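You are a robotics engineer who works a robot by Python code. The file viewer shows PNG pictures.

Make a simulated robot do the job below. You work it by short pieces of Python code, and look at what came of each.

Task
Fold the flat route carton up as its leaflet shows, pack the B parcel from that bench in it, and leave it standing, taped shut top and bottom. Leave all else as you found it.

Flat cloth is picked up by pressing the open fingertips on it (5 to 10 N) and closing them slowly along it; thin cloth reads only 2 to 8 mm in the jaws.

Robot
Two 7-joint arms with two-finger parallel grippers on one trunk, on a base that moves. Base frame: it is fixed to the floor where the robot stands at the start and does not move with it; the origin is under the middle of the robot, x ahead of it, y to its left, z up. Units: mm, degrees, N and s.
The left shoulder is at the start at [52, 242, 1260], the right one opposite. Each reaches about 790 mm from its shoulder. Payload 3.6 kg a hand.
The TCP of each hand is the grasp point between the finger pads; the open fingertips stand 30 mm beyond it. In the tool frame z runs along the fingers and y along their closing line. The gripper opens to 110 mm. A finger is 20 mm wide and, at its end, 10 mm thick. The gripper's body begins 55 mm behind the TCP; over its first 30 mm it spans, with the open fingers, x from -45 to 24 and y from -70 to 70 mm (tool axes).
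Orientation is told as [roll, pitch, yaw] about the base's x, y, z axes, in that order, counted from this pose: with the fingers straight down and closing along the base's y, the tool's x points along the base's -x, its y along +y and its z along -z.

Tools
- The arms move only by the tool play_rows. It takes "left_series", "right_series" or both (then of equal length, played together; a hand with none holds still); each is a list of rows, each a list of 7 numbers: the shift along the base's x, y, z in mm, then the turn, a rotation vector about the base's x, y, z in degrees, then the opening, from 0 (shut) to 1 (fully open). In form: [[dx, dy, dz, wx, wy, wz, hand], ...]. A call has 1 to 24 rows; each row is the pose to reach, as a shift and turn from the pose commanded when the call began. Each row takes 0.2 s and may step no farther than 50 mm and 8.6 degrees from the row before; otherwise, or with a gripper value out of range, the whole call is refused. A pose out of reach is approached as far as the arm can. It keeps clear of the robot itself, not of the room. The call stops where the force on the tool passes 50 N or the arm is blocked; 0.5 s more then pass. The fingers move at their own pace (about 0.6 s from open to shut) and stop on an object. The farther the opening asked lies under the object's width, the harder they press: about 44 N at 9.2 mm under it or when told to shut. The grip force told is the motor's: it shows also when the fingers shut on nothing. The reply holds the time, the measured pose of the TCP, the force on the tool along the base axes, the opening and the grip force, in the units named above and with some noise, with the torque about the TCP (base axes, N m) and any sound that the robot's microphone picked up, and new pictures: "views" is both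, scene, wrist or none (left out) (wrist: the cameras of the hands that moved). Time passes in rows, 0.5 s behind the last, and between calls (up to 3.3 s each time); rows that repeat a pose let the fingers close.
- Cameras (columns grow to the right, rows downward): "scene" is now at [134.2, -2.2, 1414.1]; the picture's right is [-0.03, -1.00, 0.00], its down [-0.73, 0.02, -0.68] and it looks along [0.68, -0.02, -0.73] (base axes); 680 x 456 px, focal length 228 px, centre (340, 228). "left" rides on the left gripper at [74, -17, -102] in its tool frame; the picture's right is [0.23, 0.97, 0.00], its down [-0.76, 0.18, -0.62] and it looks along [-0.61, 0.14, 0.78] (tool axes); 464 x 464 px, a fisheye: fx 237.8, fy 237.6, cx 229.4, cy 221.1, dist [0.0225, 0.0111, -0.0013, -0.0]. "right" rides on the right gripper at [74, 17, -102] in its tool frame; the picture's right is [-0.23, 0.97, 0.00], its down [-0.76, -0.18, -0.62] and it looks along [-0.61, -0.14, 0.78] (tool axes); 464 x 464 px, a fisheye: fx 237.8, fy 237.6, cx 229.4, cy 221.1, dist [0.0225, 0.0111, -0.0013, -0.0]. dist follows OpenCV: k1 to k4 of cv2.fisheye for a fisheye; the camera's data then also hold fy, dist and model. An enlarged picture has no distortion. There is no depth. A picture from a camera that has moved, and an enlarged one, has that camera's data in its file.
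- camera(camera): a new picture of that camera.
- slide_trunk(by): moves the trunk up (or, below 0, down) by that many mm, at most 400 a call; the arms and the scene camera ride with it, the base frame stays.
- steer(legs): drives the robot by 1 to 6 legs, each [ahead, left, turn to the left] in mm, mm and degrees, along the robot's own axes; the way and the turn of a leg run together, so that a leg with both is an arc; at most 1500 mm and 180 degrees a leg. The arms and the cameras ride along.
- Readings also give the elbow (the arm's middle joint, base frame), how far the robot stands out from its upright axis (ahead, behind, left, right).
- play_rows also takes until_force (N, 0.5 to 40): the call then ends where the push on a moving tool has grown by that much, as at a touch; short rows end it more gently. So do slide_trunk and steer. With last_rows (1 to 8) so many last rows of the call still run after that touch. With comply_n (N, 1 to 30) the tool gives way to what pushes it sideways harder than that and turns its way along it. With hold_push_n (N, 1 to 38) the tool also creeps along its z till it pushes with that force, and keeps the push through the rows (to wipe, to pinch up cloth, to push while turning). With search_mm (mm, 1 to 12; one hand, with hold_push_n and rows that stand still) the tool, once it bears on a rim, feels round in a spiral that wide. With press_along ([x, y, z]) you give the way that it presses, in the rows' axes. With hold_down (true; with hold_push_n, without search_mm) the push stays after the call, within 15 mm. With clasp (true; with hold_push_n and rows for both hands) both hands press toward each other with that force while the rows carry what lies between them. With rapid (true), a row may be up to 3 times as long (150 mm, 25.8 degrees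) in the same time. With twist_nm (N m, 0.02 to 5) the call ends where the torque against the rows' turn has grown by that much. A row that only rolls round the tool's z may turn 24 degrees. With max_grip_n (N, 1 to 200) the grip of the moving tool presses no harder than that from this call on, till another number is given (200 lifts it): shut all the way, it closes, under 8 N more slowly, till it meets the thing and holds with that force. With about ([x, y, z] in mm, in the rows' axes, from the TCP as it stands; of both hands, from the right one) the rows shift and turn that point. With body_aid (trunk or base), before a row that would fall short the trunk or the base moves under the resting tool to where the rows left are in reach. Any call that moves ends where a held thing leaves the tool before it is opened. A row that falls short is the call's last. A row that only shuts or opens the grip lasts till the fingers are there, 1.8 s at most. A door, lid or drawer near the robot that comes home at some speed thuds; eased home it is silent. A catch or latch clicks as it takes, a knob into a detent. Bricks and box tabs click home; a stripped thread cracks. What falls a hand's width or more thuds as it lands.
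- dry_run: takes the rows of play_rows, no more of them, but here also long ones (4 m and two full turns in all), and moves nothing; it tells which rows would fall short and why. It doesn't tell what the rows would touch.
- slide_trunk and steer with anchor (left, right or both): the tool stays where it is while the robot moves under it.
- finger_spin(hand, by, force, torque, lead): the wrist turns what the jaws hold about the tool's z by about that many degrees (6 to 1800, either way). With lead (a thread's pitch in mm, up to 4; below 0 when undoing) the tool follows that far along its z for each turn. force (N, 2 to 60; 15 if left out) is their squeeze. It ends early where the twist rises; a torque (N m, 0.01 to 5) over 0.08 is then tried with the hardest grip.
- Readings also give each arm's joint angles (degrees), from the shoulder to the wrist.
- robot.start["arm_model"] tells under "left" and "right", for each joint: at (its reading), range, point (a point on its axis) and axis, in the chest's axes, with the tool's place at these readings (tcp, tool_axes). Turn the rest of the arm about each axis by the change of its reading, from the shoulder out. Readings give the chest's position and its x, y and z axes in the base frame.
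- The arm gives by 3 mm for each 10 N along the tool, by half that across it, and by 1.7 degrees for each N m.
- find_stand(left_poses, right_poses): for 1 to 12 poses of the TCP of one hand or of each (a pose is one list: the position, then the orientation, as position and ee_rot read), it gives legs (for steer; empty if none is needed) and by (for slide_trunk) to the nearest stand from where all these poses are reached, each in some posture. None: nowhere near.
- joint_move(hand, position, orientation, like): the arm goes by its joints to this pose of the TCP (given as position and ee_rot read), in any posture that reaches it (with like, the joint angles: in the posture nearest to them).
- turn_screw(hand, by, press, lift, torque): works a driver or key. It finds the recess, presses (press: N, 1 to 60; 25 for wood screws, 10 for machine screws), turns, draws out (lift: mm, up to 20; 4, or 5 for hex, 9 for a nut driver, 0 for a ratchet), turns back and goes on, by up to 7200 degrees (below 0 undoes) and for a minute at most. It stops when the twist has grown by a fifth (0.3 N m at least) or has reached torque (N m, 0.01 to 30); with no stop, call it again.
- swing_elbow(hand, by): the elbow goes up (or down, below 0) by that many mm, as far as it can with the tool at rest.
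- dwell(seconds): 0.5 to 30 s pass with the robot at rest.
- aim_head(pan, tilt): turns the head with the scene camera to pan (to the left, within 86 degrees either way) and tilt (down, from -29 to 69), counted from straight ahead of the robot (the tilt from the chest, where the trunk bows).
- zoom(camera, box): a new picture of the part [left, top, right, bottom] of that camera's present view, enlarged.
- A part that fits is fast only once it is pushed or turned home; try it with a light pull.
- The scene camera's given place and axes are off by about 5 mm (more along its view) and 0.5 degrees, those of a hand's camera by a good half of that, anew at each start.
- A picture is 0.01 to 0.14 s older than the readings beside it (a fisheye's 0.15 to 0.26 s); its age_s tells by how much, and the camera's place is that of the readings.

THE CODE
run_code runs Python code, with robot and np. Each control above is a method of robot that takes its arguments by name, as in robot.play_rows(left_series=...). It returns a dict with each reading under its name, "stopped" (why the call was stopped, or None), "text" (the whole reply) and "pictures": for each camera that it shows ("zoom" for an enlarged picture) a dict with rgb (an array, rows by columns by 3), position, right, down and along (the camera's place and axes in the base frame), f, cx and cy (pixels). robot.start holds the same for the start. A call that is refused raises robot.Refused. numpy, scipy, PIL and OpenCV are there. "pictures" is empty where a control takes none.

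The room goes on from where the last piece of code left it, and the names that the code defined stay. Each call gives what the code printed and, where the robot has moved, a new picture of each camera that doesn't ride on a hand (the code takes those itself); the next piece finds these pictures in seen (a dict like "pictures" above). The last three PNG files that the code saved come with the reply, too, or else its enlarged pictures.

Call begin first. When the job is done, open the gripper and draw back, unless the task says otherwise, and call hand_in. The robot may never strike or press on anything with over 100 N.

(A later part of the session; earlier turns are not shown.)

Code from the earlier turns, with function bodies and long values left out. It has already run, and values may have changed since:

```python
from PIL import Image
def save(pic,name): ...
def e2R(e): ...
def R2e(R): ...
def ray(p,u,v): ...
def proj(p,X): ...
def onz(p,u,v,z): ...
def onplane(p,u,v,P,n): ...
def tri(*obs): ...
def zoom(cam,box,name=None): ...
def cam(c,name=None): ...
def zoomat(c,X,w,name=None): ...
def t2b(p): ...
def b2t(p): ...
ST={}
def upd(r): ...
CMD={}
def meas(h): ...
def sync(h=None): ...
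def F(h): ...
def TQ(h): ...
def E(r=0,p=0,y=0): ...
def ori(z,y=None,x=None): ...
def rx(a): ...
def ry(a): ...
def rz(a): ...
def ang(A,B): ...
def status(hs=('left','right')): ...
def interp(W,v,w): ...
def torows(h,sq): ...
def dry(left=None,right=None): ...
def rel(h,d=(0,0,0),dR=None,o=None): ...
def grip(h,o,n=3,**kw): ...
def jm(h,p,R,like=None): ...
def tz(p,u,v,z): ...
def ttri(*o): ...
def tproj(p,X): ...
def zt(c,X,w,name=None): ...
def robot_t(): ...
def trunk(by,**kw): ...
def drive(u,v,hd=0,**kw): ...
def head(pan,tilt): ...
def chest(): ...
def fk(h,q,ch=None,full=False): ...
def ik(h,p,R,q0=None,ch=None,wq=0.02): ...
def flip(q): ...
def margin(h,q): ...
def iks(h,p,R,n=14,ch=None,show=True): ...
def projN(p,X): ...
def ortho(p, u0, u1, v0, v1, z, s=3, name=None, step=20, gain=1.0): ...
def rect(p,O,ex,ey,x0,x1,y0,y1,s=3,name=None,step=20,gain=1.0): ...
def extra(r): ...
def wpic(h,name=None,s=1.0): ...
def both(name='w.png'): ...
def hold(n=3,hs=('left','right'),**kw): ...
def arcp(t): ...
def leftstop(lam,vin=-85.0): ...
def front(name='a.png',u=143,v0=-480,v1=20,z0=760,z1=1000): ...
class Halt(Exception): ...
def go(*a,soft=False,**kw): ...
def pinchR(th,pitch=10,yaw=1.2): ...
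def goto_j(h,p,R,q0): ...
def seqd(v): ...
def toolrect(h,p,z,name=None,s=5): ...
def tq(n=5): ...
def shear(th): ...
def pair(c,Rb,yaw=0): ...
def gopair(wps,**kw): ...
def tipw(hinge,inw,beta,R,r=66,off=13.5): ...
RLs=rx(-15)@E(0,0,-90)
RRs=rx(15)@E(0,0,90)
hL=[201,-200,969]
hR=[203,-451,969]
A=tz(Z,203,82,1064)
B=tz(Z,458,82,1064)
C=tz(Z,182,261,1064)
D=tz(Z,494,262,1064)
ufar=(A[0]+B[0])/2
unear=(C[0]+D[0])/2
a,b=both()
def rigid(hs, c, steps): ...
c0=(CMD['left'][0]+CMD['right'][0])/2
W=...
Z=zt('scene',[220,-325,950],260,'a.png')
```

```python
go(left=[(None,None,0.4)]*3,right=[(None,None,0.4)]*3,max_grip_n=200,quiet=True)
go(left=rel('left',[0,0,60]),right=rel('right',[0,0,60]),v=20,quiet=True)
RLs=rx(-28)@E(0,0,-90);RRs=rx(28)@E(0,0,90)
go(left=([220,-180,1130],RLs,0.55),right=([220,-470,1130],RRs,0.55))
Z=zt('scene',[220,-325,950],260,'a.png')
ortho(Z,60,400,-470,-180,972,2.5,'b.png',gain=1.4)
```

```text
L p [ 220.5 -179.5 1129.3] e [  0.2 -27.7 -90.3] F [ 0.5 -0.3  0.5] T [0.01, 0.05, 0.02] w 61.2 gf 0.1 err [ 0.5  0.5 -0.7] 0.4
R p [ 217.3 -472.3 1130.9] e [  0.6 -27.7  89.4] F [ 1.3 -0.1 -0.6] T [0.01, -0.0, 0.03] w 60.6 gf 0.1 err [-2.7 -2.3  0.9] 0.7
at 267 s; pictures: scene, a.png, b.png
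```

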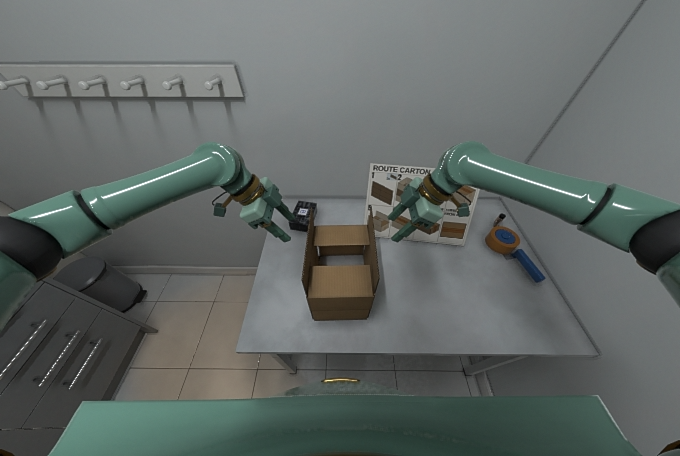

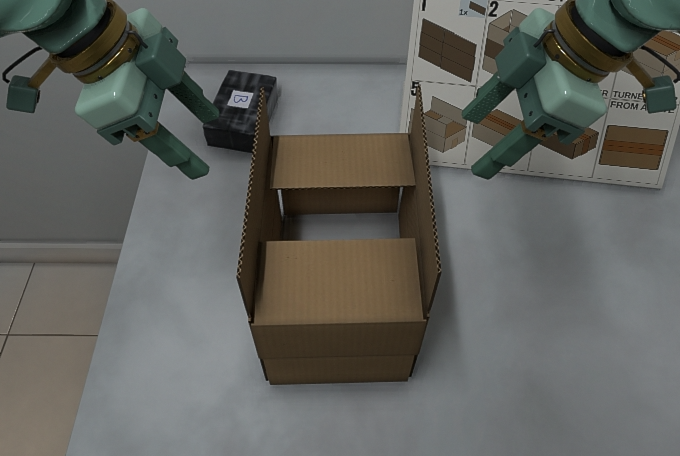

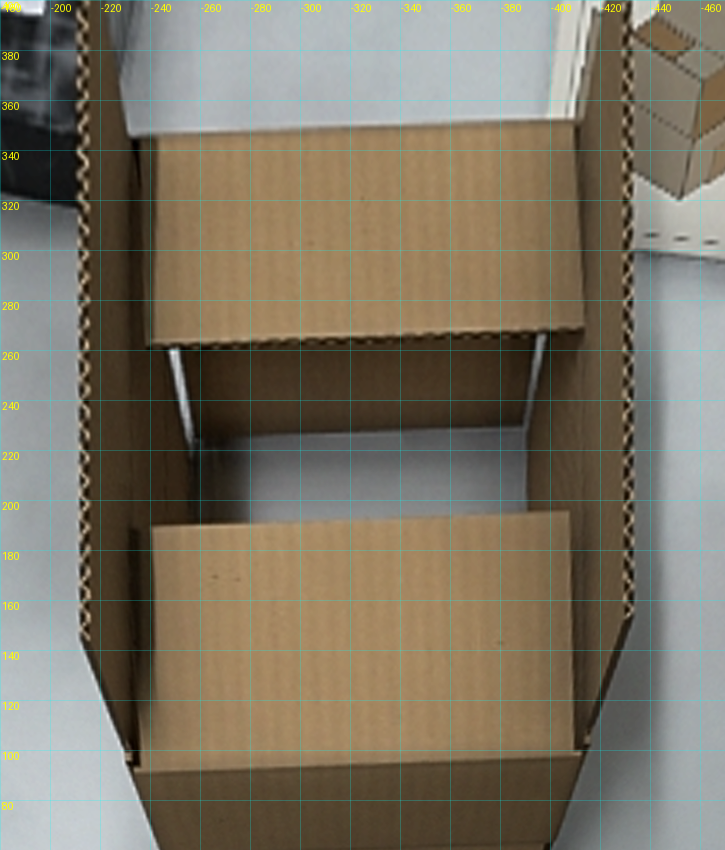

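```python
hL=[222,-232.5,973];hR=[222,-413.5,973]
go(left=[(tipw(hL,[0,-1,0],-14,RLs,r=62)[0]+[0,5,50],RLs),tipw(hL,[0,-1,0],-14,RLs,r=62)],right=[(tipw(hR,[0,1,0],-14,RRs,r=62)[0]+[0,-5,50],RRs),tipw(hR,[0,1,0],-14,RRs,r=62)],v=25)
for bs in [(0,15,30),(45,60),(70,80),(86,)]:
    go(left=[tipw(hL,[0,-1,0],b,RLs,r=62) for b in bs],right=[tipw(hR,[0,1,0],b,RRs,r=62) for b in bs],v=7)
    if max(np.linalg.norm(F('left')),np.linalg.norm(F('right')))>14: break
Z=zt('scene',[220,-325,950],220,'a.png');a,b=both()
```

```text
L p [ 222.6 -193.8 1048.4] e [  0.2 -27.7 -90.4] F [0.6 0.  0.5] T [0.01, 0.01, -0.02] w 61.2 gf 0.1 err [0.6 1.2 0.8] 0.5
R p [ 222.  -451.6 1048.6] e [  0.7 -27.7  89.4] F [ 0.6  0.1 -1.4] T [0.03, -0.0, 0.02] w 60.6 gf 0.1 err [ 0.  -0.7  1. ] 0.7
L p [ 223.9 -232.5 1051.8] e [  0.3 -26.6 -90. ] F [ 0.3 16.8  1.7] T [0.37, 0.05, 0.07] w 61.3 gf 0.3 err [1.9 9.9 0.7] 1.4
R p [ 220.8 -411.2 1054.2] e [  0.6 -26.8  89.7] F [ -2.8 -17.7   5.6] T [-0.24, 0.09, 0.2] w 60.5 gf 0.7 err [-1.2 -7.7  3.1] 1.3
at 272 s; pictures: scene, a.png, w.png
```

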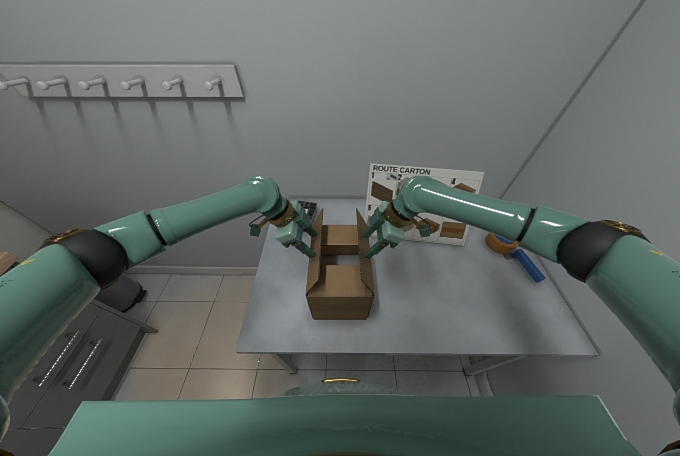

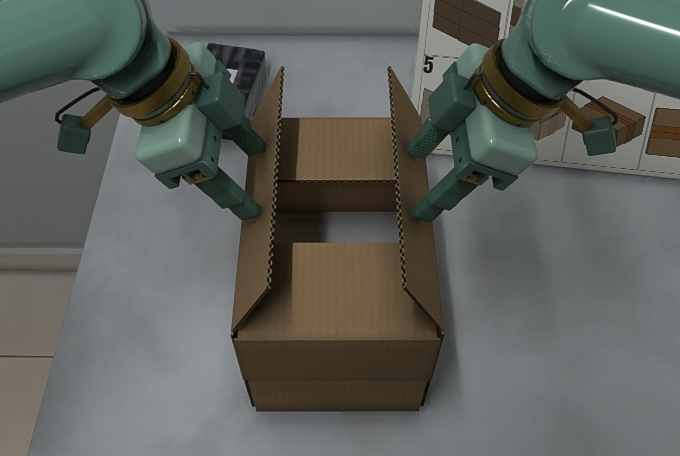

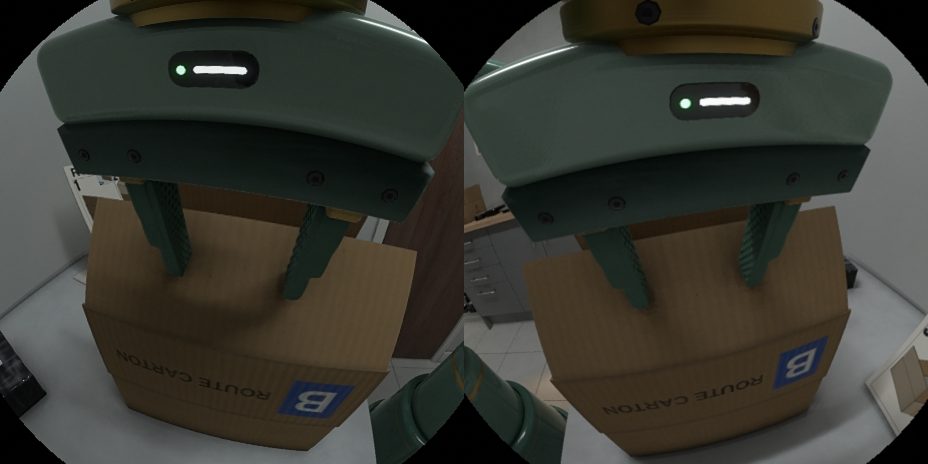

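```python
Zj=Z
for b in (24,18,10,-10):
    go(left=tipw(hL,[0,-1,0],b,RLs,r=62),right=tipw(hR,[0,1,0],b,RRs,r=62),v=7)
Z=zt('scene',[220,-325,950],220,'a.png')
Image.fromarray(np.hstack([np.array(ortho(p,60,400,-440,-210,972,2.2,gain=1.4)) for p in (Zj,Z)])).save('b.png')
```

```text
L p [ 224.1 -231.5 1053.5] e [  0.2 -27.2 -90. ] F [ 0.3  4.6 -0.3] T [0.13, -0.01, 0.12] w 61.2 gf 0.5 err [2.1 4.5 0.7] 0.8
R p [ 220.8 -411.9 1052.7] e [  0.7 -27.4  89.6] F [-1.2 -5.4  1.2] T [-0.07, 0.05, 0.06] w 60.5 gf 0.8 err [-1.2 -1.9 -0.1] 0.9
L p [ 222.5 -224.8 1053.4] e [  0.4 -27.5 -90.2] F [0.9 2.3 1.5] T [0.02, -0.05, 0.12] w 61.3 gf 0.2 err [ 0.5  4.7 -0.4] 0.6
R p [ 222.7 -417.6 1055.4] e [  0.6 -27.6  89.6] F [-0.  -2.4  1.3] T [-0.02, 0.1, 0.09] w 60.5 gf 0.8 err [ 0.7 -1.1  1.6] 0.7
L p [ 222.2 -217.8 1055. ] e [  0.2 -27.6 -90.2] F [ 0.3  0.3 -0.3] T [0.04, -0.02, 0.04] w 61.2 gf 0.0 err [0.2 2.8 0.9] 0.5
R p [ 220.5 -426.  1055.4] e [  0.6 -27.6  89.5] F [-0.5 -1.2 -0.2] T [0.01, -0.02, 0.02] w 60.6 gf 0.1 err [-1.5 -0.6  1.3] 0.7
L p [ 224.2 -196.9 1049.8] e [  0.2 -27.7 -90.2] F [-0.4  0.3  0.3] T [0.0, 0.0, -0.01] w 61.2 gf 0.1 err [2.2 2.2 0.4] 0.4
R p [ 221.1 -448.5 1050.3] e [  0.6 -27.8  89.4] F [ 0.4 -1.7  0.5] T [-0.03, -0.01, 0.0] w 60.6 gf 0.0 err [-0.9 -1.5  0.9] 0.7
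at 275 s; pictures: scene, a.png, b.png
```

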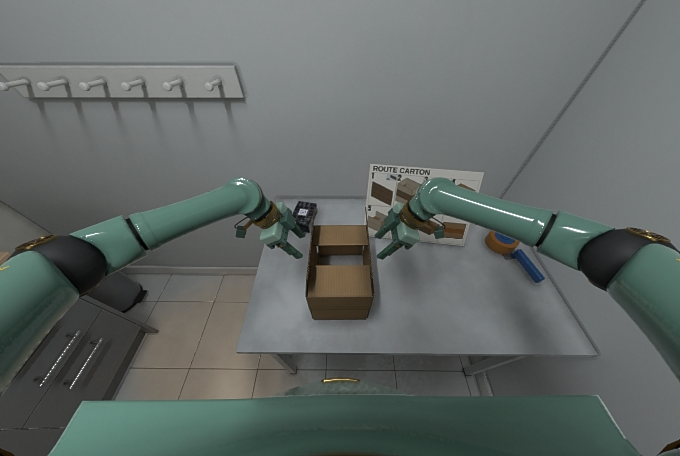

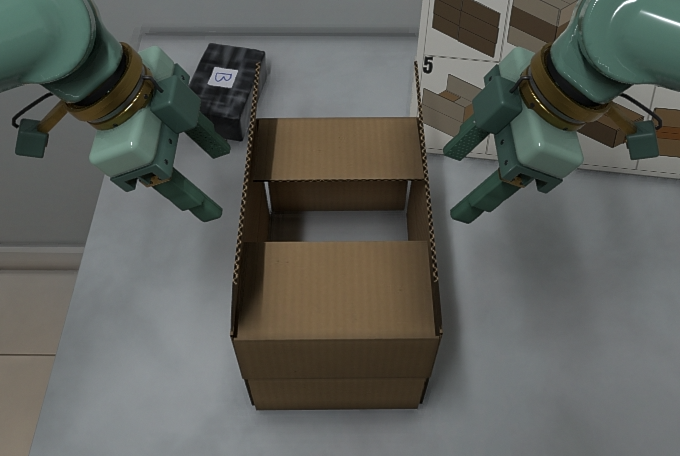

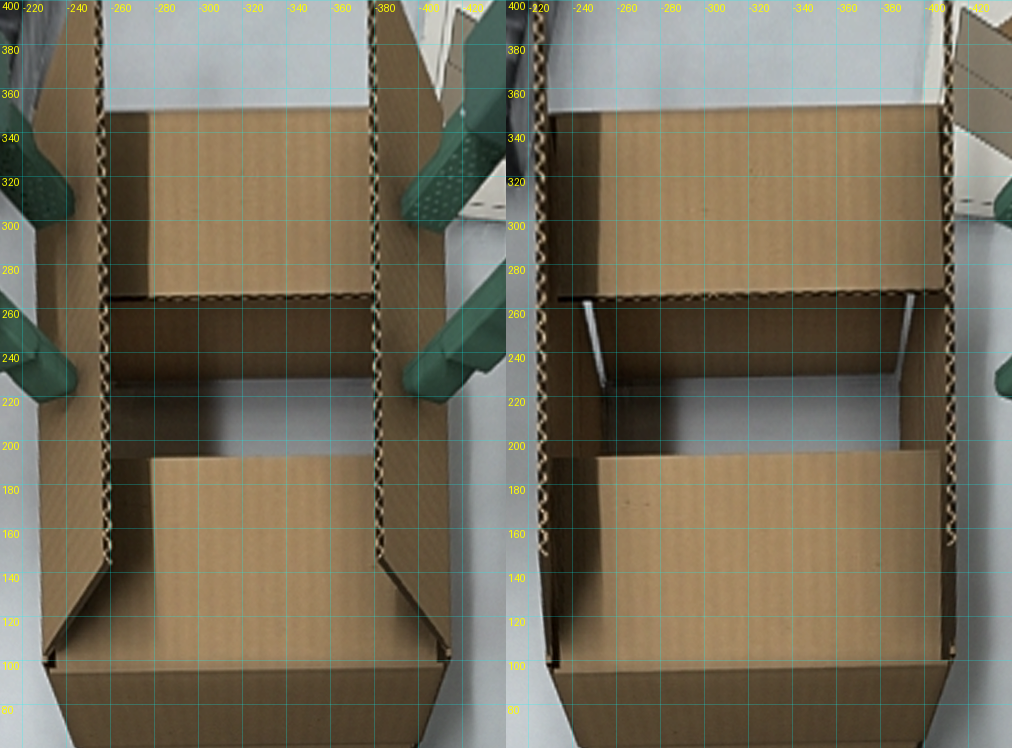

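```python
go(left=rel('left',[0,10,70]),right=rel('right',[0,-10,70]),quiet=True)
go(left=([160,-300,1130],E(),0),right=([200,-580,1130],E(0,0,30),0))
def corner(hinge,inw,beta,R,r=62):
    b=np.radians(beta);inw=np.array(inw,float);up=np.array([0,0,1.])
    c=np.array(hinge,float)+r*(np.sin(b)*inw+np.cos(b)*up)+1.5*(-np.cos(b)*inw+np.sin(b)*up)
    return (c+9*inw+[0,0,30],R)
def overbend(h,hinge,inw,betas=(100,115,125,132,138),R=None,r=62):
    R=E() if R is None else R
    p=corner(hinge,inw,75,R,r)
    go(**{h:[(p[0]*[1,1,0]+[0,0,CMD[h][0][2]],R),p]},v=25,quiet=True)
    for b in betas:
        go(**{h:corner(hinge,inw,b,R,r)},v=5)
        if np.linalg.norm(F(h))>9: break
    go(**{h:[corner(hinge,inw,bb,R,r) for bb in (120,100,75)]},v=10,quiet=True)
overbend('left',[97.5,-323,970],[1,0,0])
Z=zt('scene',[220,-325,950],220,'a.png');wpic('left','b.png')
```

```text
L p [ 159.8 -298.1 1130.9] e [0.3 0.5 0. ] F [ 0.8 -0.4  0.5] T [0.03, -0.02, 0.02] w 0.0 gf 30.9 err [-0.2  1.9  0.9] 0.6
R p [ 199.4 -581.4 1132. ] e [ 0.3  0.4 29.6] F [0.2 0.2 0.5] T [0.0, 0.02, 0.0] w 0.0 gf 32.9 err [-0.6 -1.4  2. ] 0.6
L p [ 167.3 -320.3  992. ] e [ 0.2  0.4 -0.3] F [-0.9 -0.4  1.9] T [0.0, 0.03, -0.03] w 0.0 gf 30.5 err [-0.5  2.7  1.3] 0.5
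L p [ 162.5 -320.8  976.3] e [ 0.   0.4 -0.2] F [0.3 1.7 2.4] T [0.03, 0.02, 0.0] w 0.0 gf 30.8 err [-0.8  2.2  1.1] 0.4
L p [ 156.1 -321.7  968.2] e [ 0.1  0.4 -0.3] F [ 0.5 -0.2  2.5] T [-0.08, 0.01, 0.02] w 0.0 gf 31.0 err [-2.   1.3  2.5] 0.5
L p [ 153.5 -321.3  961.3] e [ 0.1  0.4 -0.3] F [-0.1 -0.8  3.4] T [0.0, 0.01, 0.0] w 0.0 gf 30.9 err [-0.1  1.7  1.7] 0.5
L p [ 148.6 -321.2  958.5] e [ 0.2  0.4 -0.2] F [1.5 0.5 3.8] T [0.01, -0.01, -0.03] w 0.0 gf 30.5 err [-0.5  1.8  3.6] 0.5
at 288 s; pictures: scene, a.png, b.png
```

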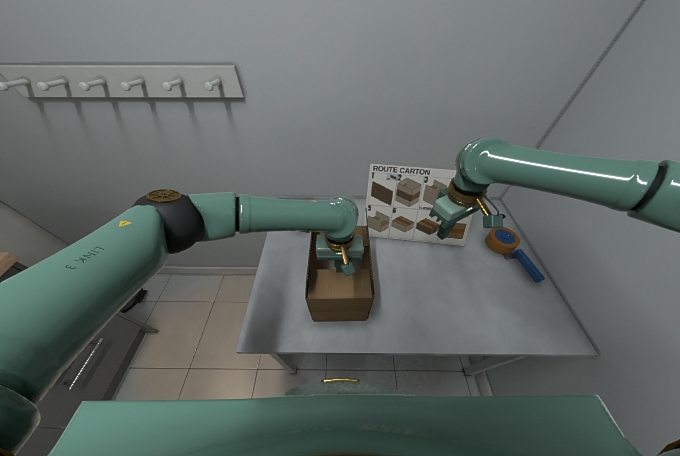

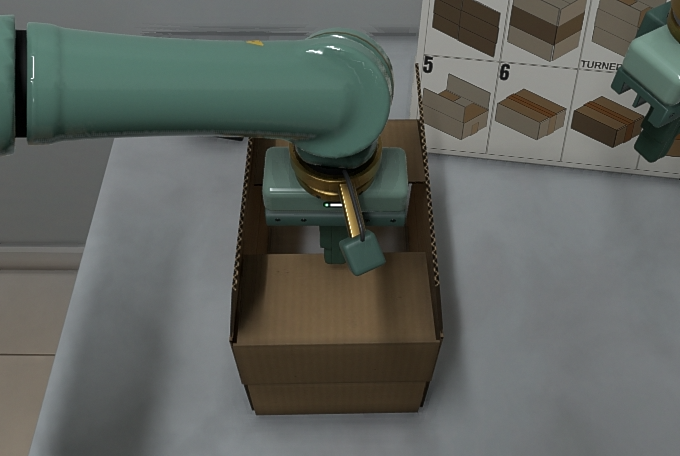

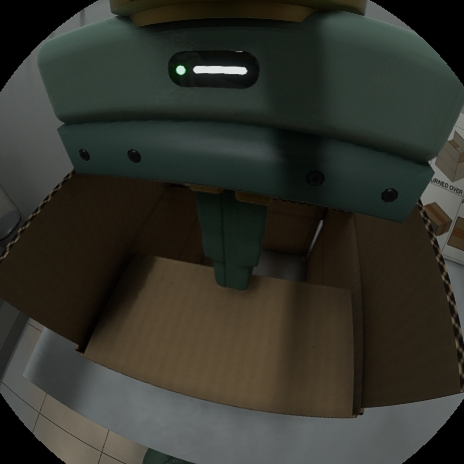

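```python
go(left=rel('left',[0,0,15]),quiet=True)
overbend('left',[344,-321,970],[-1,0,0],betas=(100,115,125,132,138,142))
go(left=[rel('left',[-40,0,110]),([220,-170,1130],RLs,0.55)],right=([220,-480,1130],RRs,0.55))
Z=zt('scene',[220,-325,950],220,'a.png')
ortho(Z,60,400,-440,-210,972,2.2,'b.png',gain=1.4);a,b=both()
```

```text
L p [ 273.7 -319.1  990.6] e [ 0.1  0.4 -0.3] F [-0.1 -0.8  0.2] T [-0.01, -0.01, 0.0] w 0.0 gf 31.1 err [ 0.   1.9 -0.1] 0.5
   >> left hand out of reach, approached as far as the arm can: row 2 (row 2: the arm is stretched; short by 5.0 mm and 0.0 degrees)
!! short left [-5.   3.1 13.5] 0.5389046851089434
STOP 
L p [ 273.1 -317.9  988.7] e [ 0.2  0.4 -0.3] F [-0.2  0.2  1.4] T [0.01, -0.0, -0.01] w 0.0 gf 30.9 err [0. 0. 0.] 0.0
Traceback (most recent call last):
  File "code53", line 3, in <module>
    overbend('left',[344,-321,970],[-1,0,0],betas=(100,115,125,132,138,142))
    ~~~~~~~~^^^^^^^^^^^^^^^^^^^^^^^^^^^^^^^^^^^^^^^^^^^^^^^^^^^^^^^^^^^^^^^^
  File "code52", line 13, in overbend
    go(**{h:corner(hinge,inw,b,R,r)},v=5)
    ~~^^^^^^^^^^^^^^^^^^^^^^^^^^^^^^^^^^^
  File "code32", line 6, in go
    if r['bad'] and not soft and not ('until_force' in kw and r['stopped'] and 'as was asked' in r['stopped']): raise Halt(r['stopped'])
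                                                                                                                ^^^^^^^^^^^^^^^^^^^^^^^^
Halt: None
at 292 s; pictures: scene
```

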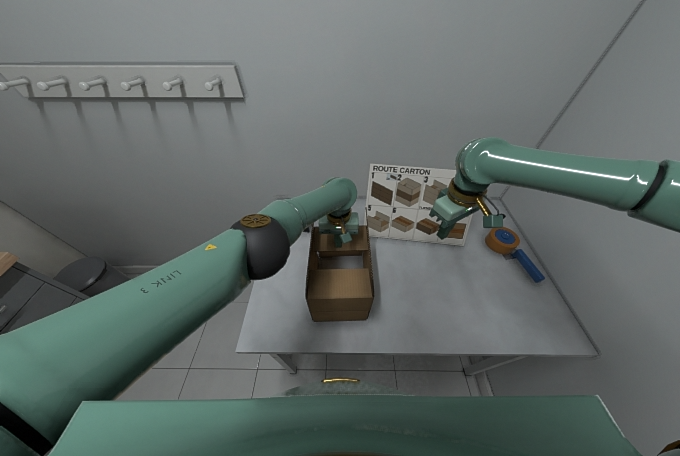

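```python
print(ST['left_joint angles'])
go(left=rel('left',[-30,0,130]),right=rel('right',[0,0,60]))
trunk(-90)
status();print(ST['left_joint angles'])
overbend('left',[344,-321,970],[-1,0,0],betas=(100,115,125,132,138,142))
print(ST['left_joint angles'])
go(left=[rel('left',[-40,0,110]),([220,-170,1130],RLs,0.55)],right=[(None,None),([220,-480,1130],RRs,0.55)])
Z=zt('scene',[220,-325,950],240,'a.png')
ortho(Z,60,400,-440,-210,972,2.2,'b.png',gain=1.4);a,b=both()
```

```text
[67.2, -17.9, -96.4, 11.8, 106.8, -80.9, 54.4]
L p [ 241.6 -316.7 1119.6] e [ 0.1  0.3 -0.3] F [-0.2  0.  -0.1] T [-0.04, -0.05, -0.01] w 0.0 gf 30.8 err [-1.5  1.1  0.9] 0.1
R p [ 201.1 -581.7 1190.2] e [ 0.3  0.3 29.6] F [ 0.6 -0.7 -0.3] T [0.03, -0.0, 0.0] w 0.0 gf 33.5 err [ 1.1 -1.7  0.2] 0.6
chest [-236.3 -326.2 1321.1] [-434.0, 329.0]
L p [ 243.1 -317.9 1029.2] e [ 0.2  0.3 -0.3] F [-0.7  0.6  0.7] T [-0.0, -0.02, 0.01] w 0.0 gf 30.5 err [0. 0. 0.] 0.0
R p [ 199.  -581.7 1101.3] e [ 0.3  0.3 29.6] F [ 0.1 -0.   0.1] T [0.02, -0.01, 0.01] w 0.0 gf 32.9 err [0. 0. 0.] 0.0
[80.4, 5.8, -89.5, 68.6, 110.6, -102.5, 94.3]
L p [ 274.1 -321.6  990.6] e [ 0.   0.  -0.1] F [ 0.2 -0.1  1.4] T [0.0, -0.06, 0.01] w 0.0 gf 30.5 err [ 0.4 -0.6 -0.1] 0.1
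L p [ 277.8 -321.3  974.6] e [ 0.1  0.1 -0.1] F [0.2 0.3 1.7] T [0.01, -0.04, -0.01] w 0.0 gf 30.6 err [-0.3 -0.3 -0.6] 0.2
L p [ 283.8 -322.4  966.4] e [ 0.   0.  -0.1] F [-0.4 -0.1  3.8] T [0.01, -0.02, 0.0] w 0.0 gf 30.6 err [ 0.5 -1.4  0.7] 0.1
L p [ 288.1 -320.7  959.3] e [ 0.   0.1 -0.1] F [-0.8  0.7  4.7] T [0.04, 0.01, 0.0] w 0.0 gf 30.9 err [ 0.2  0.3 -0.3] 0.1
L p [ 292.9 -321.   954.8] e [ 0.1  0.1 -0.1] F [-1.6  0.   4.4] T [0.04, -0.01, 0.02] w 0.0 gf 30.7 err [ 0.5  0.  -0.1] 0.2
L p [ 294.5 -321.   955.6] e [ 0.   0.  -0.1] F [-3.2  0.  10.3] T [-0.01, 0.0, -0.02] w 0.0 gf 30.3 err [-1.1  0.   3.5] 0.1
[78.2, 0.8, -86.1, 55.3, 107.3, -101.7, 85.5]
L p [ 219.3 -168.5 1126.9] e [ -0.1 -28.2 -90.2] F [-0.2  0.4 -0.1] T [-0.04, -0.01, 0.0] w 60.0 gf 0.0 err [-0.7  1.5 -3.1] 0.3
R p [ 221.2 -479.6 1131.5] e [  0.3 -28.   89.9] F [-0.3 -1.   0. ] T [0.01, -0.01, -0.01] w 60.4 gf 0.0 err [1.2 0.4 1.5] 0.3
at 308 s; pictures: scene, a.png, b.png, w.png
```

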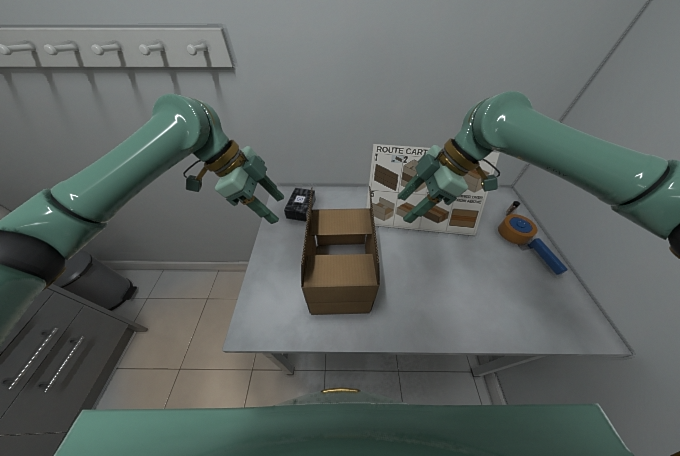

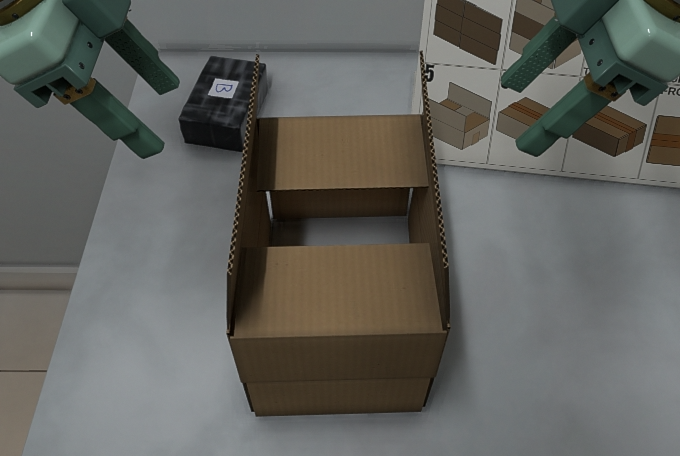

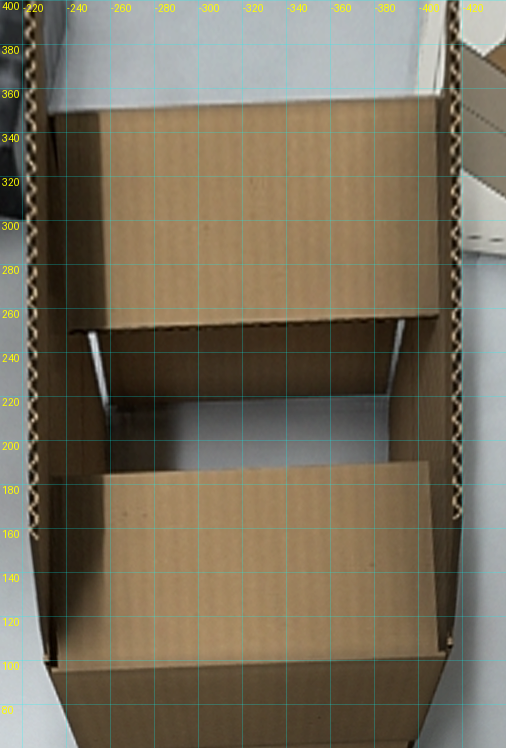

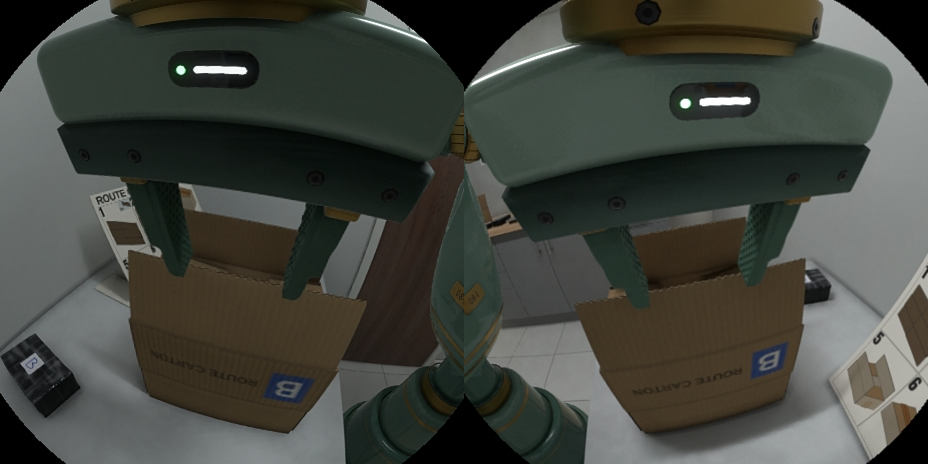

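```python
hL=[226,-232,973];hR=[226,-413,973]
go(left=[(tipw(hL,[0,-1,0],-8,RLs,r=62)[0]+[0,5,50],RLs),tipw(hL,[0,-1,0],-8,RLs,r=62)],right=[(tipw(hR,[0,1,0],-8,RRs,r=62)[0]+[0,-5,50],RRs),tipw(hR,[0,1,0],-8,RRs,r=62)],v=25,quiet=True)
for b in [15,25,33,45,60,72,82,88]:
    print(b);go(left=tipw(hL,[0,-1,0],b,RLs,r=62),right=tipw(hR,[0,1,0],b,RRs,r=62),v=6)
    if max(np.linalg.norm(F('left')),np.linalg.norm(F('right')))>12: break
Z=zt('scene',[220,-325,950],240,'a.png');a,b=both()
```

```text
15
L p [ 226.8 -223.8 1052.1] e [ -0.1 -27.9 -90. ] F [0.  3.9 1.1] T [0.1, -0.0, -0.04] w 60.0 gf 0.1 err [ 0.8  1.8 -1.9] 0.1
R p [ 227.2 -418.7 1054.3] e [  0.2 -27.8  89.6] F [ 0.3 -3.2 -0.6] T [-0.09, -0.01, 0.01] w 60.4 gf 0.0 err [1.2 0.6 0.3] 0.4
25
L p [ 224.5 -235.5 1052. ] e [ -0.1 -27.6 -89.9] F [-0.3  6.1 -0.1] T [0.15, -0.06, 0.03] w 60.0 gf 0.0 err [-1.5  1.1 -0.6] 0.4
R p [ 226.2 -409.7 1051.8] e [  0.1 -27.6  89.9] F [ 0.3 -5.7  0.1] T [-0.17, 0.0, 0.08] w 60.4 gf 0.1 err [ 0.2 -1.3 -0.8] 0.4
33
L p [ 226.5 -242.5 1050. ] e [ -0.1 -27.6 -90. ] F [ 0.2  7.2 -0.1] T [0.18, 0.01, -0.01] w 60.0 gf 0.2 err [ 0.5  2.5 -0. ] 0.4
R p [ 226.4 -401.2 1050.2] e [  0.1 -27.6  89.8] F [ 0.4 -7.7  0.4] T [-0.12, 0.01, 0.01] w 60.4 gf 0.0 err [ 0.4 -1.2  0.2] 0.4
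45
L p [ 226.  -254.  1044.7] e [ -0.1 -27.7 -90. ] F [0.5 6.1 2.2] T [0.08, 0.02, 0.04] w 60.0 gf 0.0 err [-0.   2.9  0.7] 0.3
R p [ 226.6 -389.1 1045.4] e [  0.  -27.9  89.8] F [-0.4 -5.9  0.9] T [-0.08, -0.01, 0.01] w 60.3 gf 0.1 err [ 0.6 -1.   1.4] 0.2
60
L p [ 225.1 -267.4 1035. ] e [  0.  -27.9 -90. ] F [0.4 6.  3.5] T [0.03, -0.03, 0.02] w 60.0 gf 0.1 err [-0.9  2.2  1.6] 0.1
R p [ 226.2 -376.7 1033.8] e [  0.  -28.   89.8] F [ 1.6 -5.3  3. ] T [-0.04, -0.05, -0.01] w 60.3 gf 0.1 err [ 0.2 -1.3  0.4] 0.2
72
L p [ 226.5 -273.7 1022.2] e [  0.  -27.7 -90.1] F [0.5 4.9 4.6] T [0.17, -0.02, 0.02] w 60.0 gf 0.2 err [ 0.5  3.7 -0.5] 0.3
R p [ 225.9 -367.4 1024.4] e [  0.  -27.7  89.8] F [ 0.7 -4.6  3.6] T [-0.14, -0.0, 0.03] w 60.3 gf 0.1 err [-0.1  0.2  1.7] 0.4
82
L p [ 225.6 -281.8 1013.8] e [ -0.1 -27.9 -90.1] F [-0.3  4.1  5.3] T [0.11, 0.01, -0.07] w 60.0 gf 0.1 err [-0.4  0.4  1.1] 0.2
R p [ 225.3 -361.9 1015.6] e [ -0.1 -27.8  89.8] F [ 0.6 -3.7  4.8] T [-0.09, 0.03, 0.03] w 60.3 gf 0.0 err [-0.7  1.   2.9] 0.3
88
L p [ 224.2 -281.6 1007.3] e [  0.1 -27.9 -90.2] F [2.4 3.2 5.9] T [0.07, -0.04, -0.03] w 60.0 gf 0.0 err [-1.8  2.5  1. ] 0.2
R p [ 225.7 -360.8 1008.7] e [  0.  -28.   89.8] F [-1.4 -2.6  5.5] T [-0.07, -0.01, 0.0] w 60.3 gf 0.2 err [-0.3  0.1  2.4] 0.2
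at 317 s; pictures: scene, a.png, w.png
```

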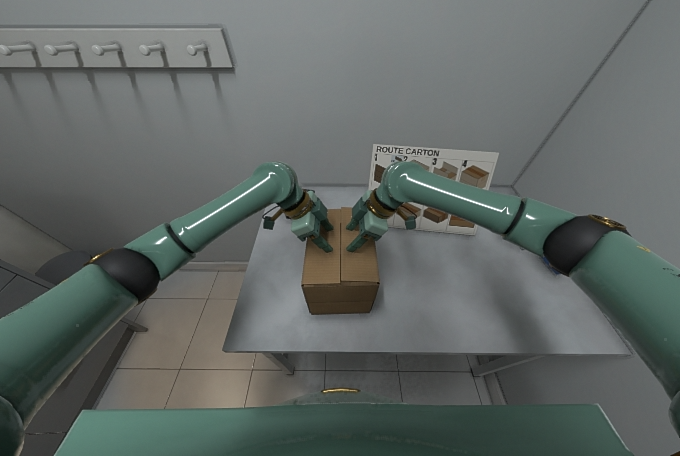

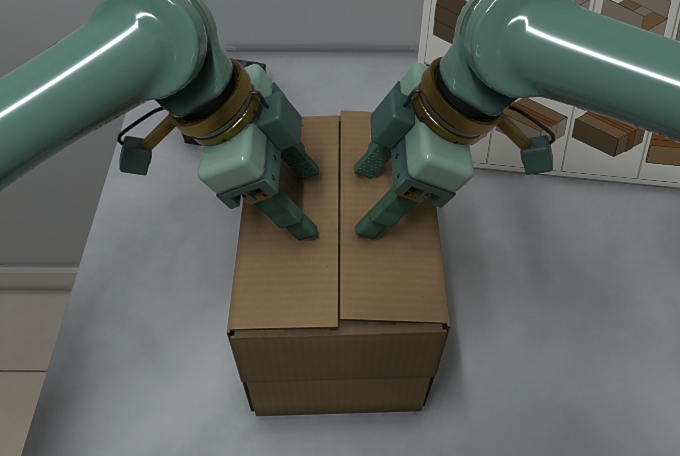

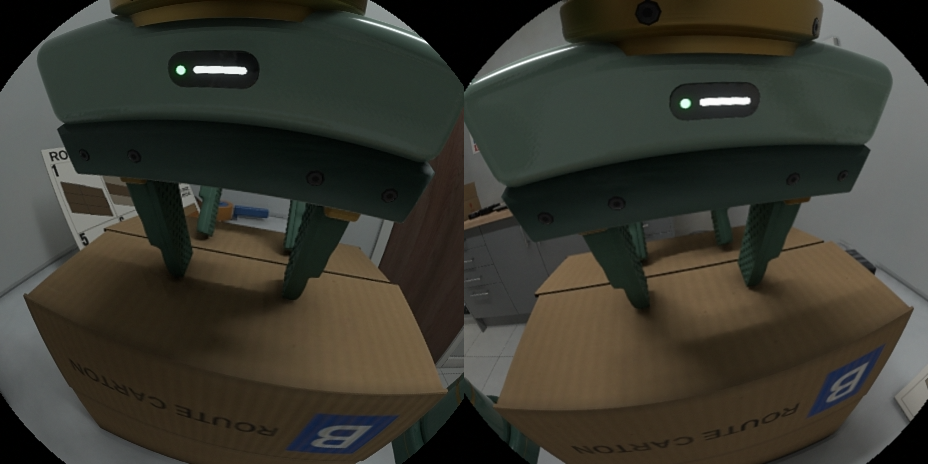

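```python
for i in range(4):
    go(left=rel('left',[0,0,-2.5]),right=rel('right',[0,0,-2.5]),v=2.5)
    if min(F('left')[2],F('right')[2])>11 or max(F('left')[2],F('right')[2])>16: break
Zc=zt('scene',[220,-325,950],240,'c.png')
go(left=[tipw(hL,[0,-1,0],b,RLs,r=62) for b in (80,65,50,35)],right=[tipw(hR,[0,1,0],b,RRs,r=62) for b in (80,65,50,35)],v=8)
go(left=rel('left',[0,50,60]),right=rel('right',[0,-50,60]))
upd(robot.dwell(seconds=3))
Z=zt('scene',[220,-325,950],240,'a.png')
rect(Z,[100,0,0],[0,-1,0],[0,0,1],200,450,770,1060,2.5,'b.png',step=10,gain=1.6)
```

```text
L p [ 225.5 -282.8 1005.1] e [  0.1 -27.9 -90.2] F [1.3 2.  4.6] T [0.05, 0.0, -0.01] w 60.0 gf 0.0 err [-0.5  1.3  1.3] 0.2
R p [ 225.6 -360.8 1007.1] e [  0.  -28.   89.8] F [-2.9 -1.9  4.3] T [-0.03, 0.03, -0.07] w 60.3 gf 0.0 err [-0.4  0.1  3.3] 0.2
L p [ 225.7 -284.  1004.7] e [  0.1 -28.1 -90.3] F [1.7 3.1 8.4] T [0.04, -0.01, -0.02] w 60.0 gf 0.0 err [-0.3  0.1  3.4] 0.3
R p [ 225.4 -361.5 1005.6] e [ -0.1 -28.   89.8] F [-1.5 -2.   5.7] T [-0.03, 0.01, -0.01] w 60.3 gf 0.1 err [-0.6 -0.6  4.3] 0.3
L p [ 225.7 -284.1 1004.5] e [  0.1 -28.2 -90.3] F [-1.2  4.5 14.8] T [0.06, 0.1, -0.06] w 60.0 gf 0.1 err [-0.3  0.   5.7] 0.3
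R p [ 225.4 -361.7 1005.5] e [ -0.2 -28.2  90. ] F [ 1.  -3.2  9.9] T [-0.04, 0.03, 0.04] w 60.3 gf 0.0 err [-0.6 -0.8  6.7] 0.3
L p [ 225.7 -284.  1004.4] e [  0.2 -28.5 -90.2] F [-0.3  2.9 17.8] T [-0.03, 0.08, -0.03] w 60.0 gf 0.0 err [-0.3  0.1  8.1] 0.5
R p [ 225.4 -361.8 1005.3] e [ -0.1 -28.4  89.9] F [ 0.7 -1.9 14.8] T [0.0, 0.09, -0.02] w 60.3 gf 0.1 err [-0.6 -0.9  9. ] 0.4
L p [ 226.5 -247.1 1047.3] e [ -0.1 -28.1 -90.1] F [-1.1 -0.1  0.3] T [0.03, -0.04, -0.01] w 60.0 gf 0.1 err [ 0.5  0.  -1.9] 0.2
R p [ 225.8 -395.5 1048.9] e [  0.1 -28.1  89.9] F [-0.3  0.4  0.6] T [-0.02, -0.05, 0.04] w 60.4 gf 0.0 err [-0.2  2.4 -0.3] 0.1
L p [ 225.9 -197.8 1110. ] e [ -0.1 -28.1 -90.1] F [ 0.5 -1.   0. ] T [0.0, 0.0, 0.0] w 60.0 gf 0.0 err [-0.1 -0.7  0.8] 0.2
R p [ 227.2 -446.1 1108. ] e [  0.1 -28.   89.8] F [ 0.7 -0.2 -0.6] T [0.01, 0.01, 0.0] w 60.4 gf 0.0 err [ 1.2  1.8 -1.2] 0.2
at 326 s; pictures: scene, c.png, a.png, b.png
```

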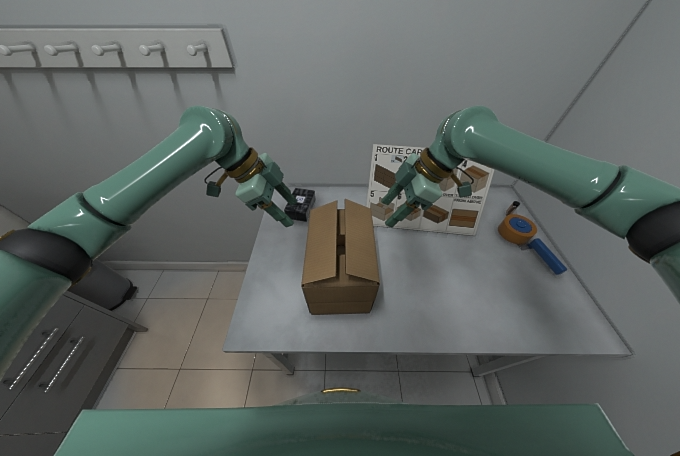

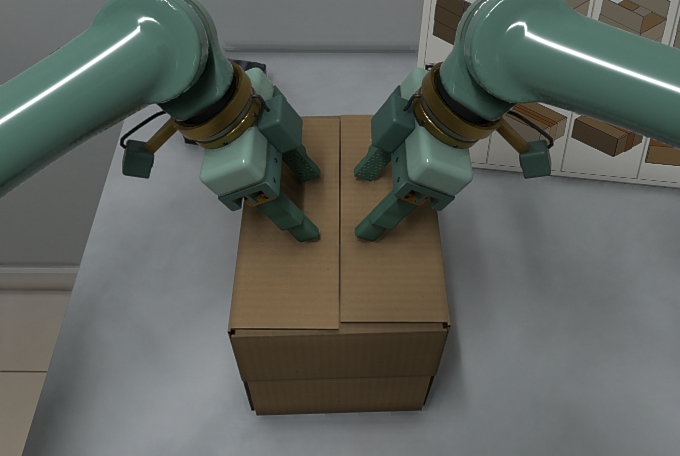

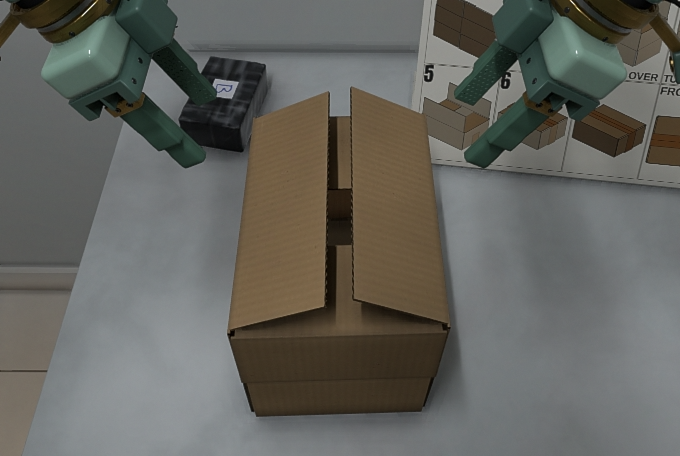

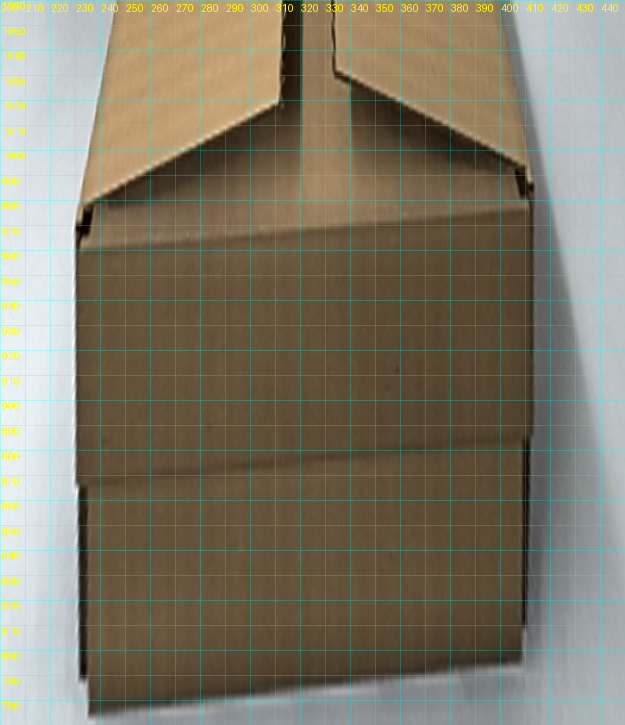

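```python
go(left=([120,-130,1150],E(0,0,-30),0.5),right=([150,-600,1150],E(0,0,30),0.45))
drive(-215,-560)
go(right=([250,-900,1050],E(0,0,8.7)))
trunk(-60)
status()
GA=np.array([520,-1025.5,806.]);ga=np.array([-0.988,-0.152,0]);gb=np.array([-0.152,0.988,0])
pg=GA+205*ga+33*gb;print(pg)
go(right=[([pg[0],pg[1]+20,950],E(0,0,8.7)),([pg[0],pg[1],890],E(0,0,8.7))],v=25)
print(ST['right_joint angles'],b2t(ST['right_elbow']),ST['stands out'])
H1=cam('right');H1z=zt('right',[300,-1025,815],240,'a.png')
ortho(H1z,190,400,-1120,-960,822,4,'b.png',step=10,gain=1.5)
```

```text
L p [ 121.  -128.6 1148.7] e [ -0.1  -0.2 -29.9] F [-0.5 -0.1  0.2] T [-0.04, -0.02, 0.03] w 55.5 gf 0.0 err [ 1.   1.4 -1.3] 0.2
R p [ 151.8 -598.9 1148.8] e [-0.1 -0.1 29.9] F [-0.3  0.6  0.4] T [-0.02, 0.03, 0.0] w 49.2 gf 0.0 err [ 1.8  1.1 -1.2] 0.2
robot (array([-219., -557.]), np.float64(0.6000000000000005)) None
R p [ 251.5 -897.8 1048.5] e [-0.2  0.   8.6] F [ 0.  -0.4 -0.3] T [-0.0, -0.01, 0.02] w 49.2 gf 0.1 err [ 1.5  2.2 -1.5] 0.2
chest [-186.1 -556.5 1262.4] [-375.0, 388.0]
L p [ 158.4 -358.6 1089.9] e [  0.   -0.3 -29.9] F [ 0.3 -0.1 -0.3] T [0.0, 0.02, 0.02] w 55.5 gf 0.0 err [0. 0. 0.] 0.0
R p [ 250.  -898.4  991.6] e [-0.   0.1  8.6] F [ 0.3 -0.1 -0.3] T [-0.01, 0.03, -0.02] w 49.2 gf 0.1 err [0. 0. 0.] 0.0
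[  312.4 -1024.1   806. ]
R p [  309.8 -1021.9   885.2] e [-0.1 -0.2  8.6] F [ 0.2  0.1 -0.3] T [0.02, -0.02, 0.0] w 49.2 gf 0.0 err [-2.7  2.2 -4.8] 0.2
[65.9, 51.8, -74.6, 58.2, 104.6, -87.8, 23.4] [   30.8 -1022.7  1160.7] [577.0, 296.0, 527.0, 542.0]
at 335 s; pictures: scene, a.png, b.png
```

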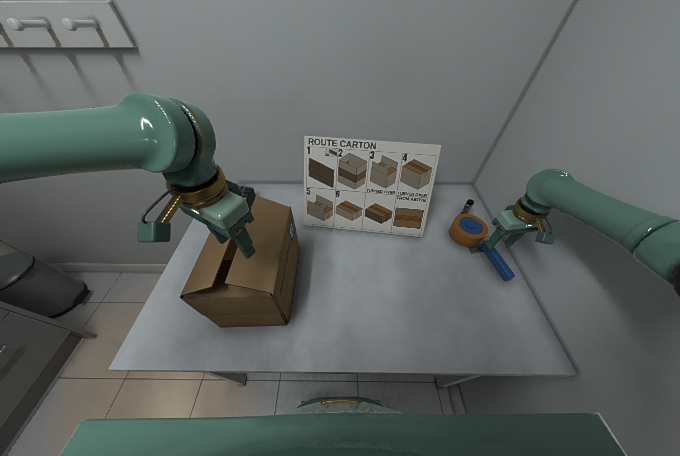

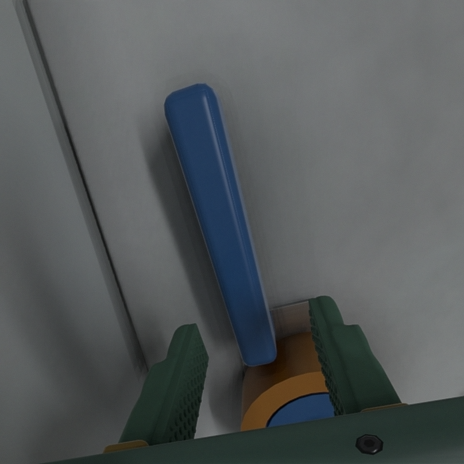

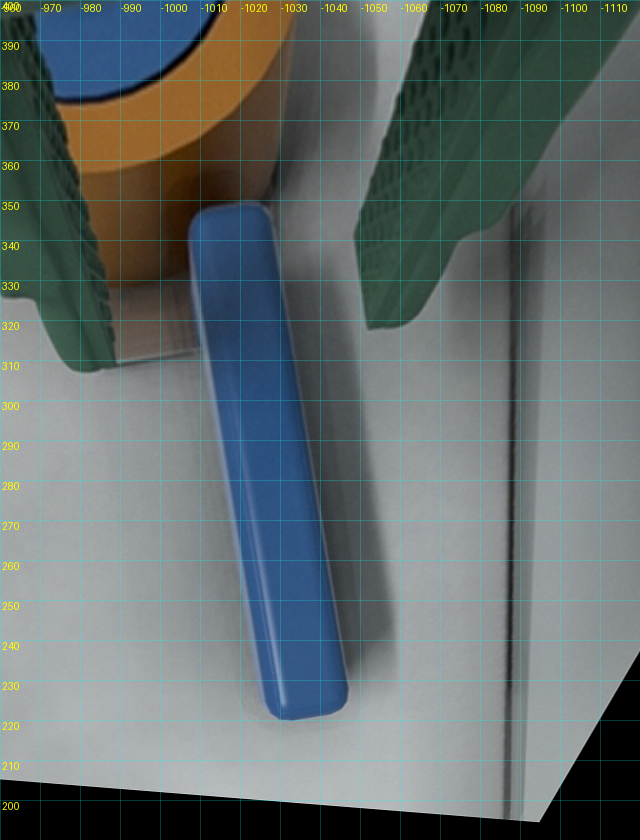

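```python
r=upd(robot.steer(legs=[[0,45,0]],anchor='right'));extra(r);sync();print(robot_t(),b2t(ST['right_elbow']),ST['stands out'],ST['right_joint angles'])
RG0=E(0,0,8.8)
go(right=([314,-1022.5,850],RG0,0.42),v=15)
print(b2t(ST['right_elbow']),ST['stands out'],ST['right_joint angles'])
go(right=([314,-1022.5,815],RG0),v=8,until_force=5)
print(b2t(ST['right_elbow']),ST['stands out'],ST['right_joint angles'])
wpic('right','a.png',1.5)
```

```text
(array([-216.5, -510.6]), np.float64(0.9000000000000012)) [  37.2 -972.  1160.9] [573.0, 297.0, 527.0, 575.0] [66.1, 50.6, -72.1, 47.2, 105.7, -87.9, 13.1]
R p [  315.2 -1022.4   850.1] e [ 0.  -0.1  8.5] F [-0.6 -0.1 -0.2] T [-0.04, -0.02, 0.02] w 46.6 gf 0.2 err [1.2 0.1 0.1] 0.3
[  54.6 -942.7 1141.7] [574.0, 296.0, 527.0, 578.0] [64.5, 43.3, -70.9, 33.5, 104.0, -83.3, 4.3]
R p [  311.5 -1020.8   814.3] e [ 0.1 -0.1  8.6] F [-0.1 -1.1 -0.9] T [-0.01, 0.03, -0.01] w 46.6 gf 0.1 err [-2.5  1.7 -0.7] 0.2
[  77.9 -899.4 1127.3] [570.0, 296.0, 527.0, 577.0] [63.7, 34.3, -69.1, 15.5, 103.0, -77.8, -7.5]
at 340 s; pictures: scene, a.png
```

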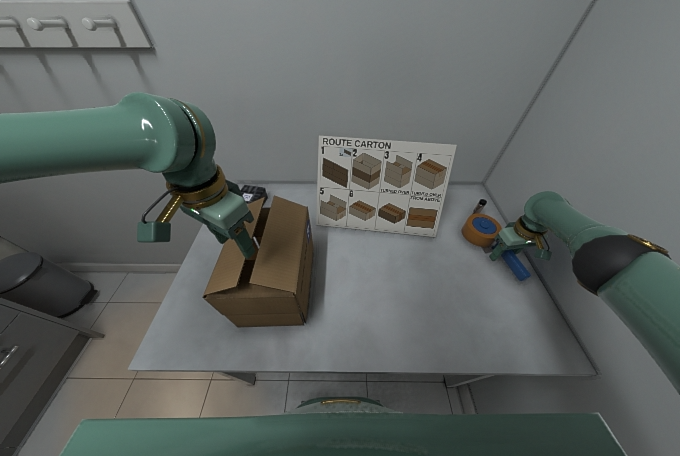

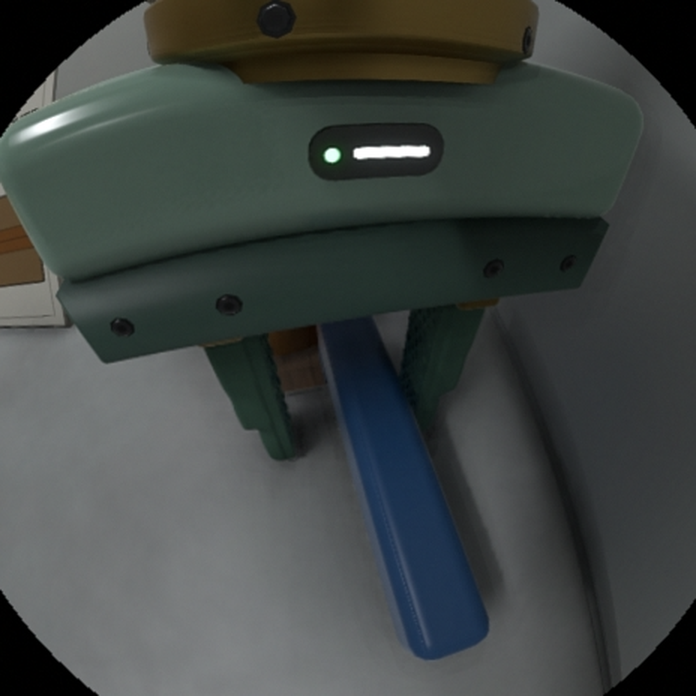

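```python
grip('right',0.0,4)
go(right=rel('right',[-12,6,25]),v=6)
hold(5,('right',))
wpic('right','a.png',1.5);zt('scene',[400,-1000,830],130,'b.png')
```

```text
R p [  309.8 -1020.8   814.4] e [ 0.1 -0.1  8.7] F [-1.1  0.2  2.9] T [0.04, 0.17, 0.0] w 21.7 gf 43.8 err [-4.2  1.7 -0.6] 0.2
R p [  300.8 -1017.2   838. ] e [0.  0.3 8.8] F [ 0.3 -0.3 -4.8] T [-0.15, 0.34, -0.01] w 21.6 gf 43.8 err [-1.2 -0.7 -2. ] 0.3
R p [  301.  -1016.9   837.9] e [0.1 0.3 8.8] F [-1.1 -0.5 -3.7] T [-0.15, 0.35, 0.01] w 21.6 gf 44.2 err [-1.  -0.4 -2.1] 0.3
at 344 s; pictures: scene, a.png, b.png
```

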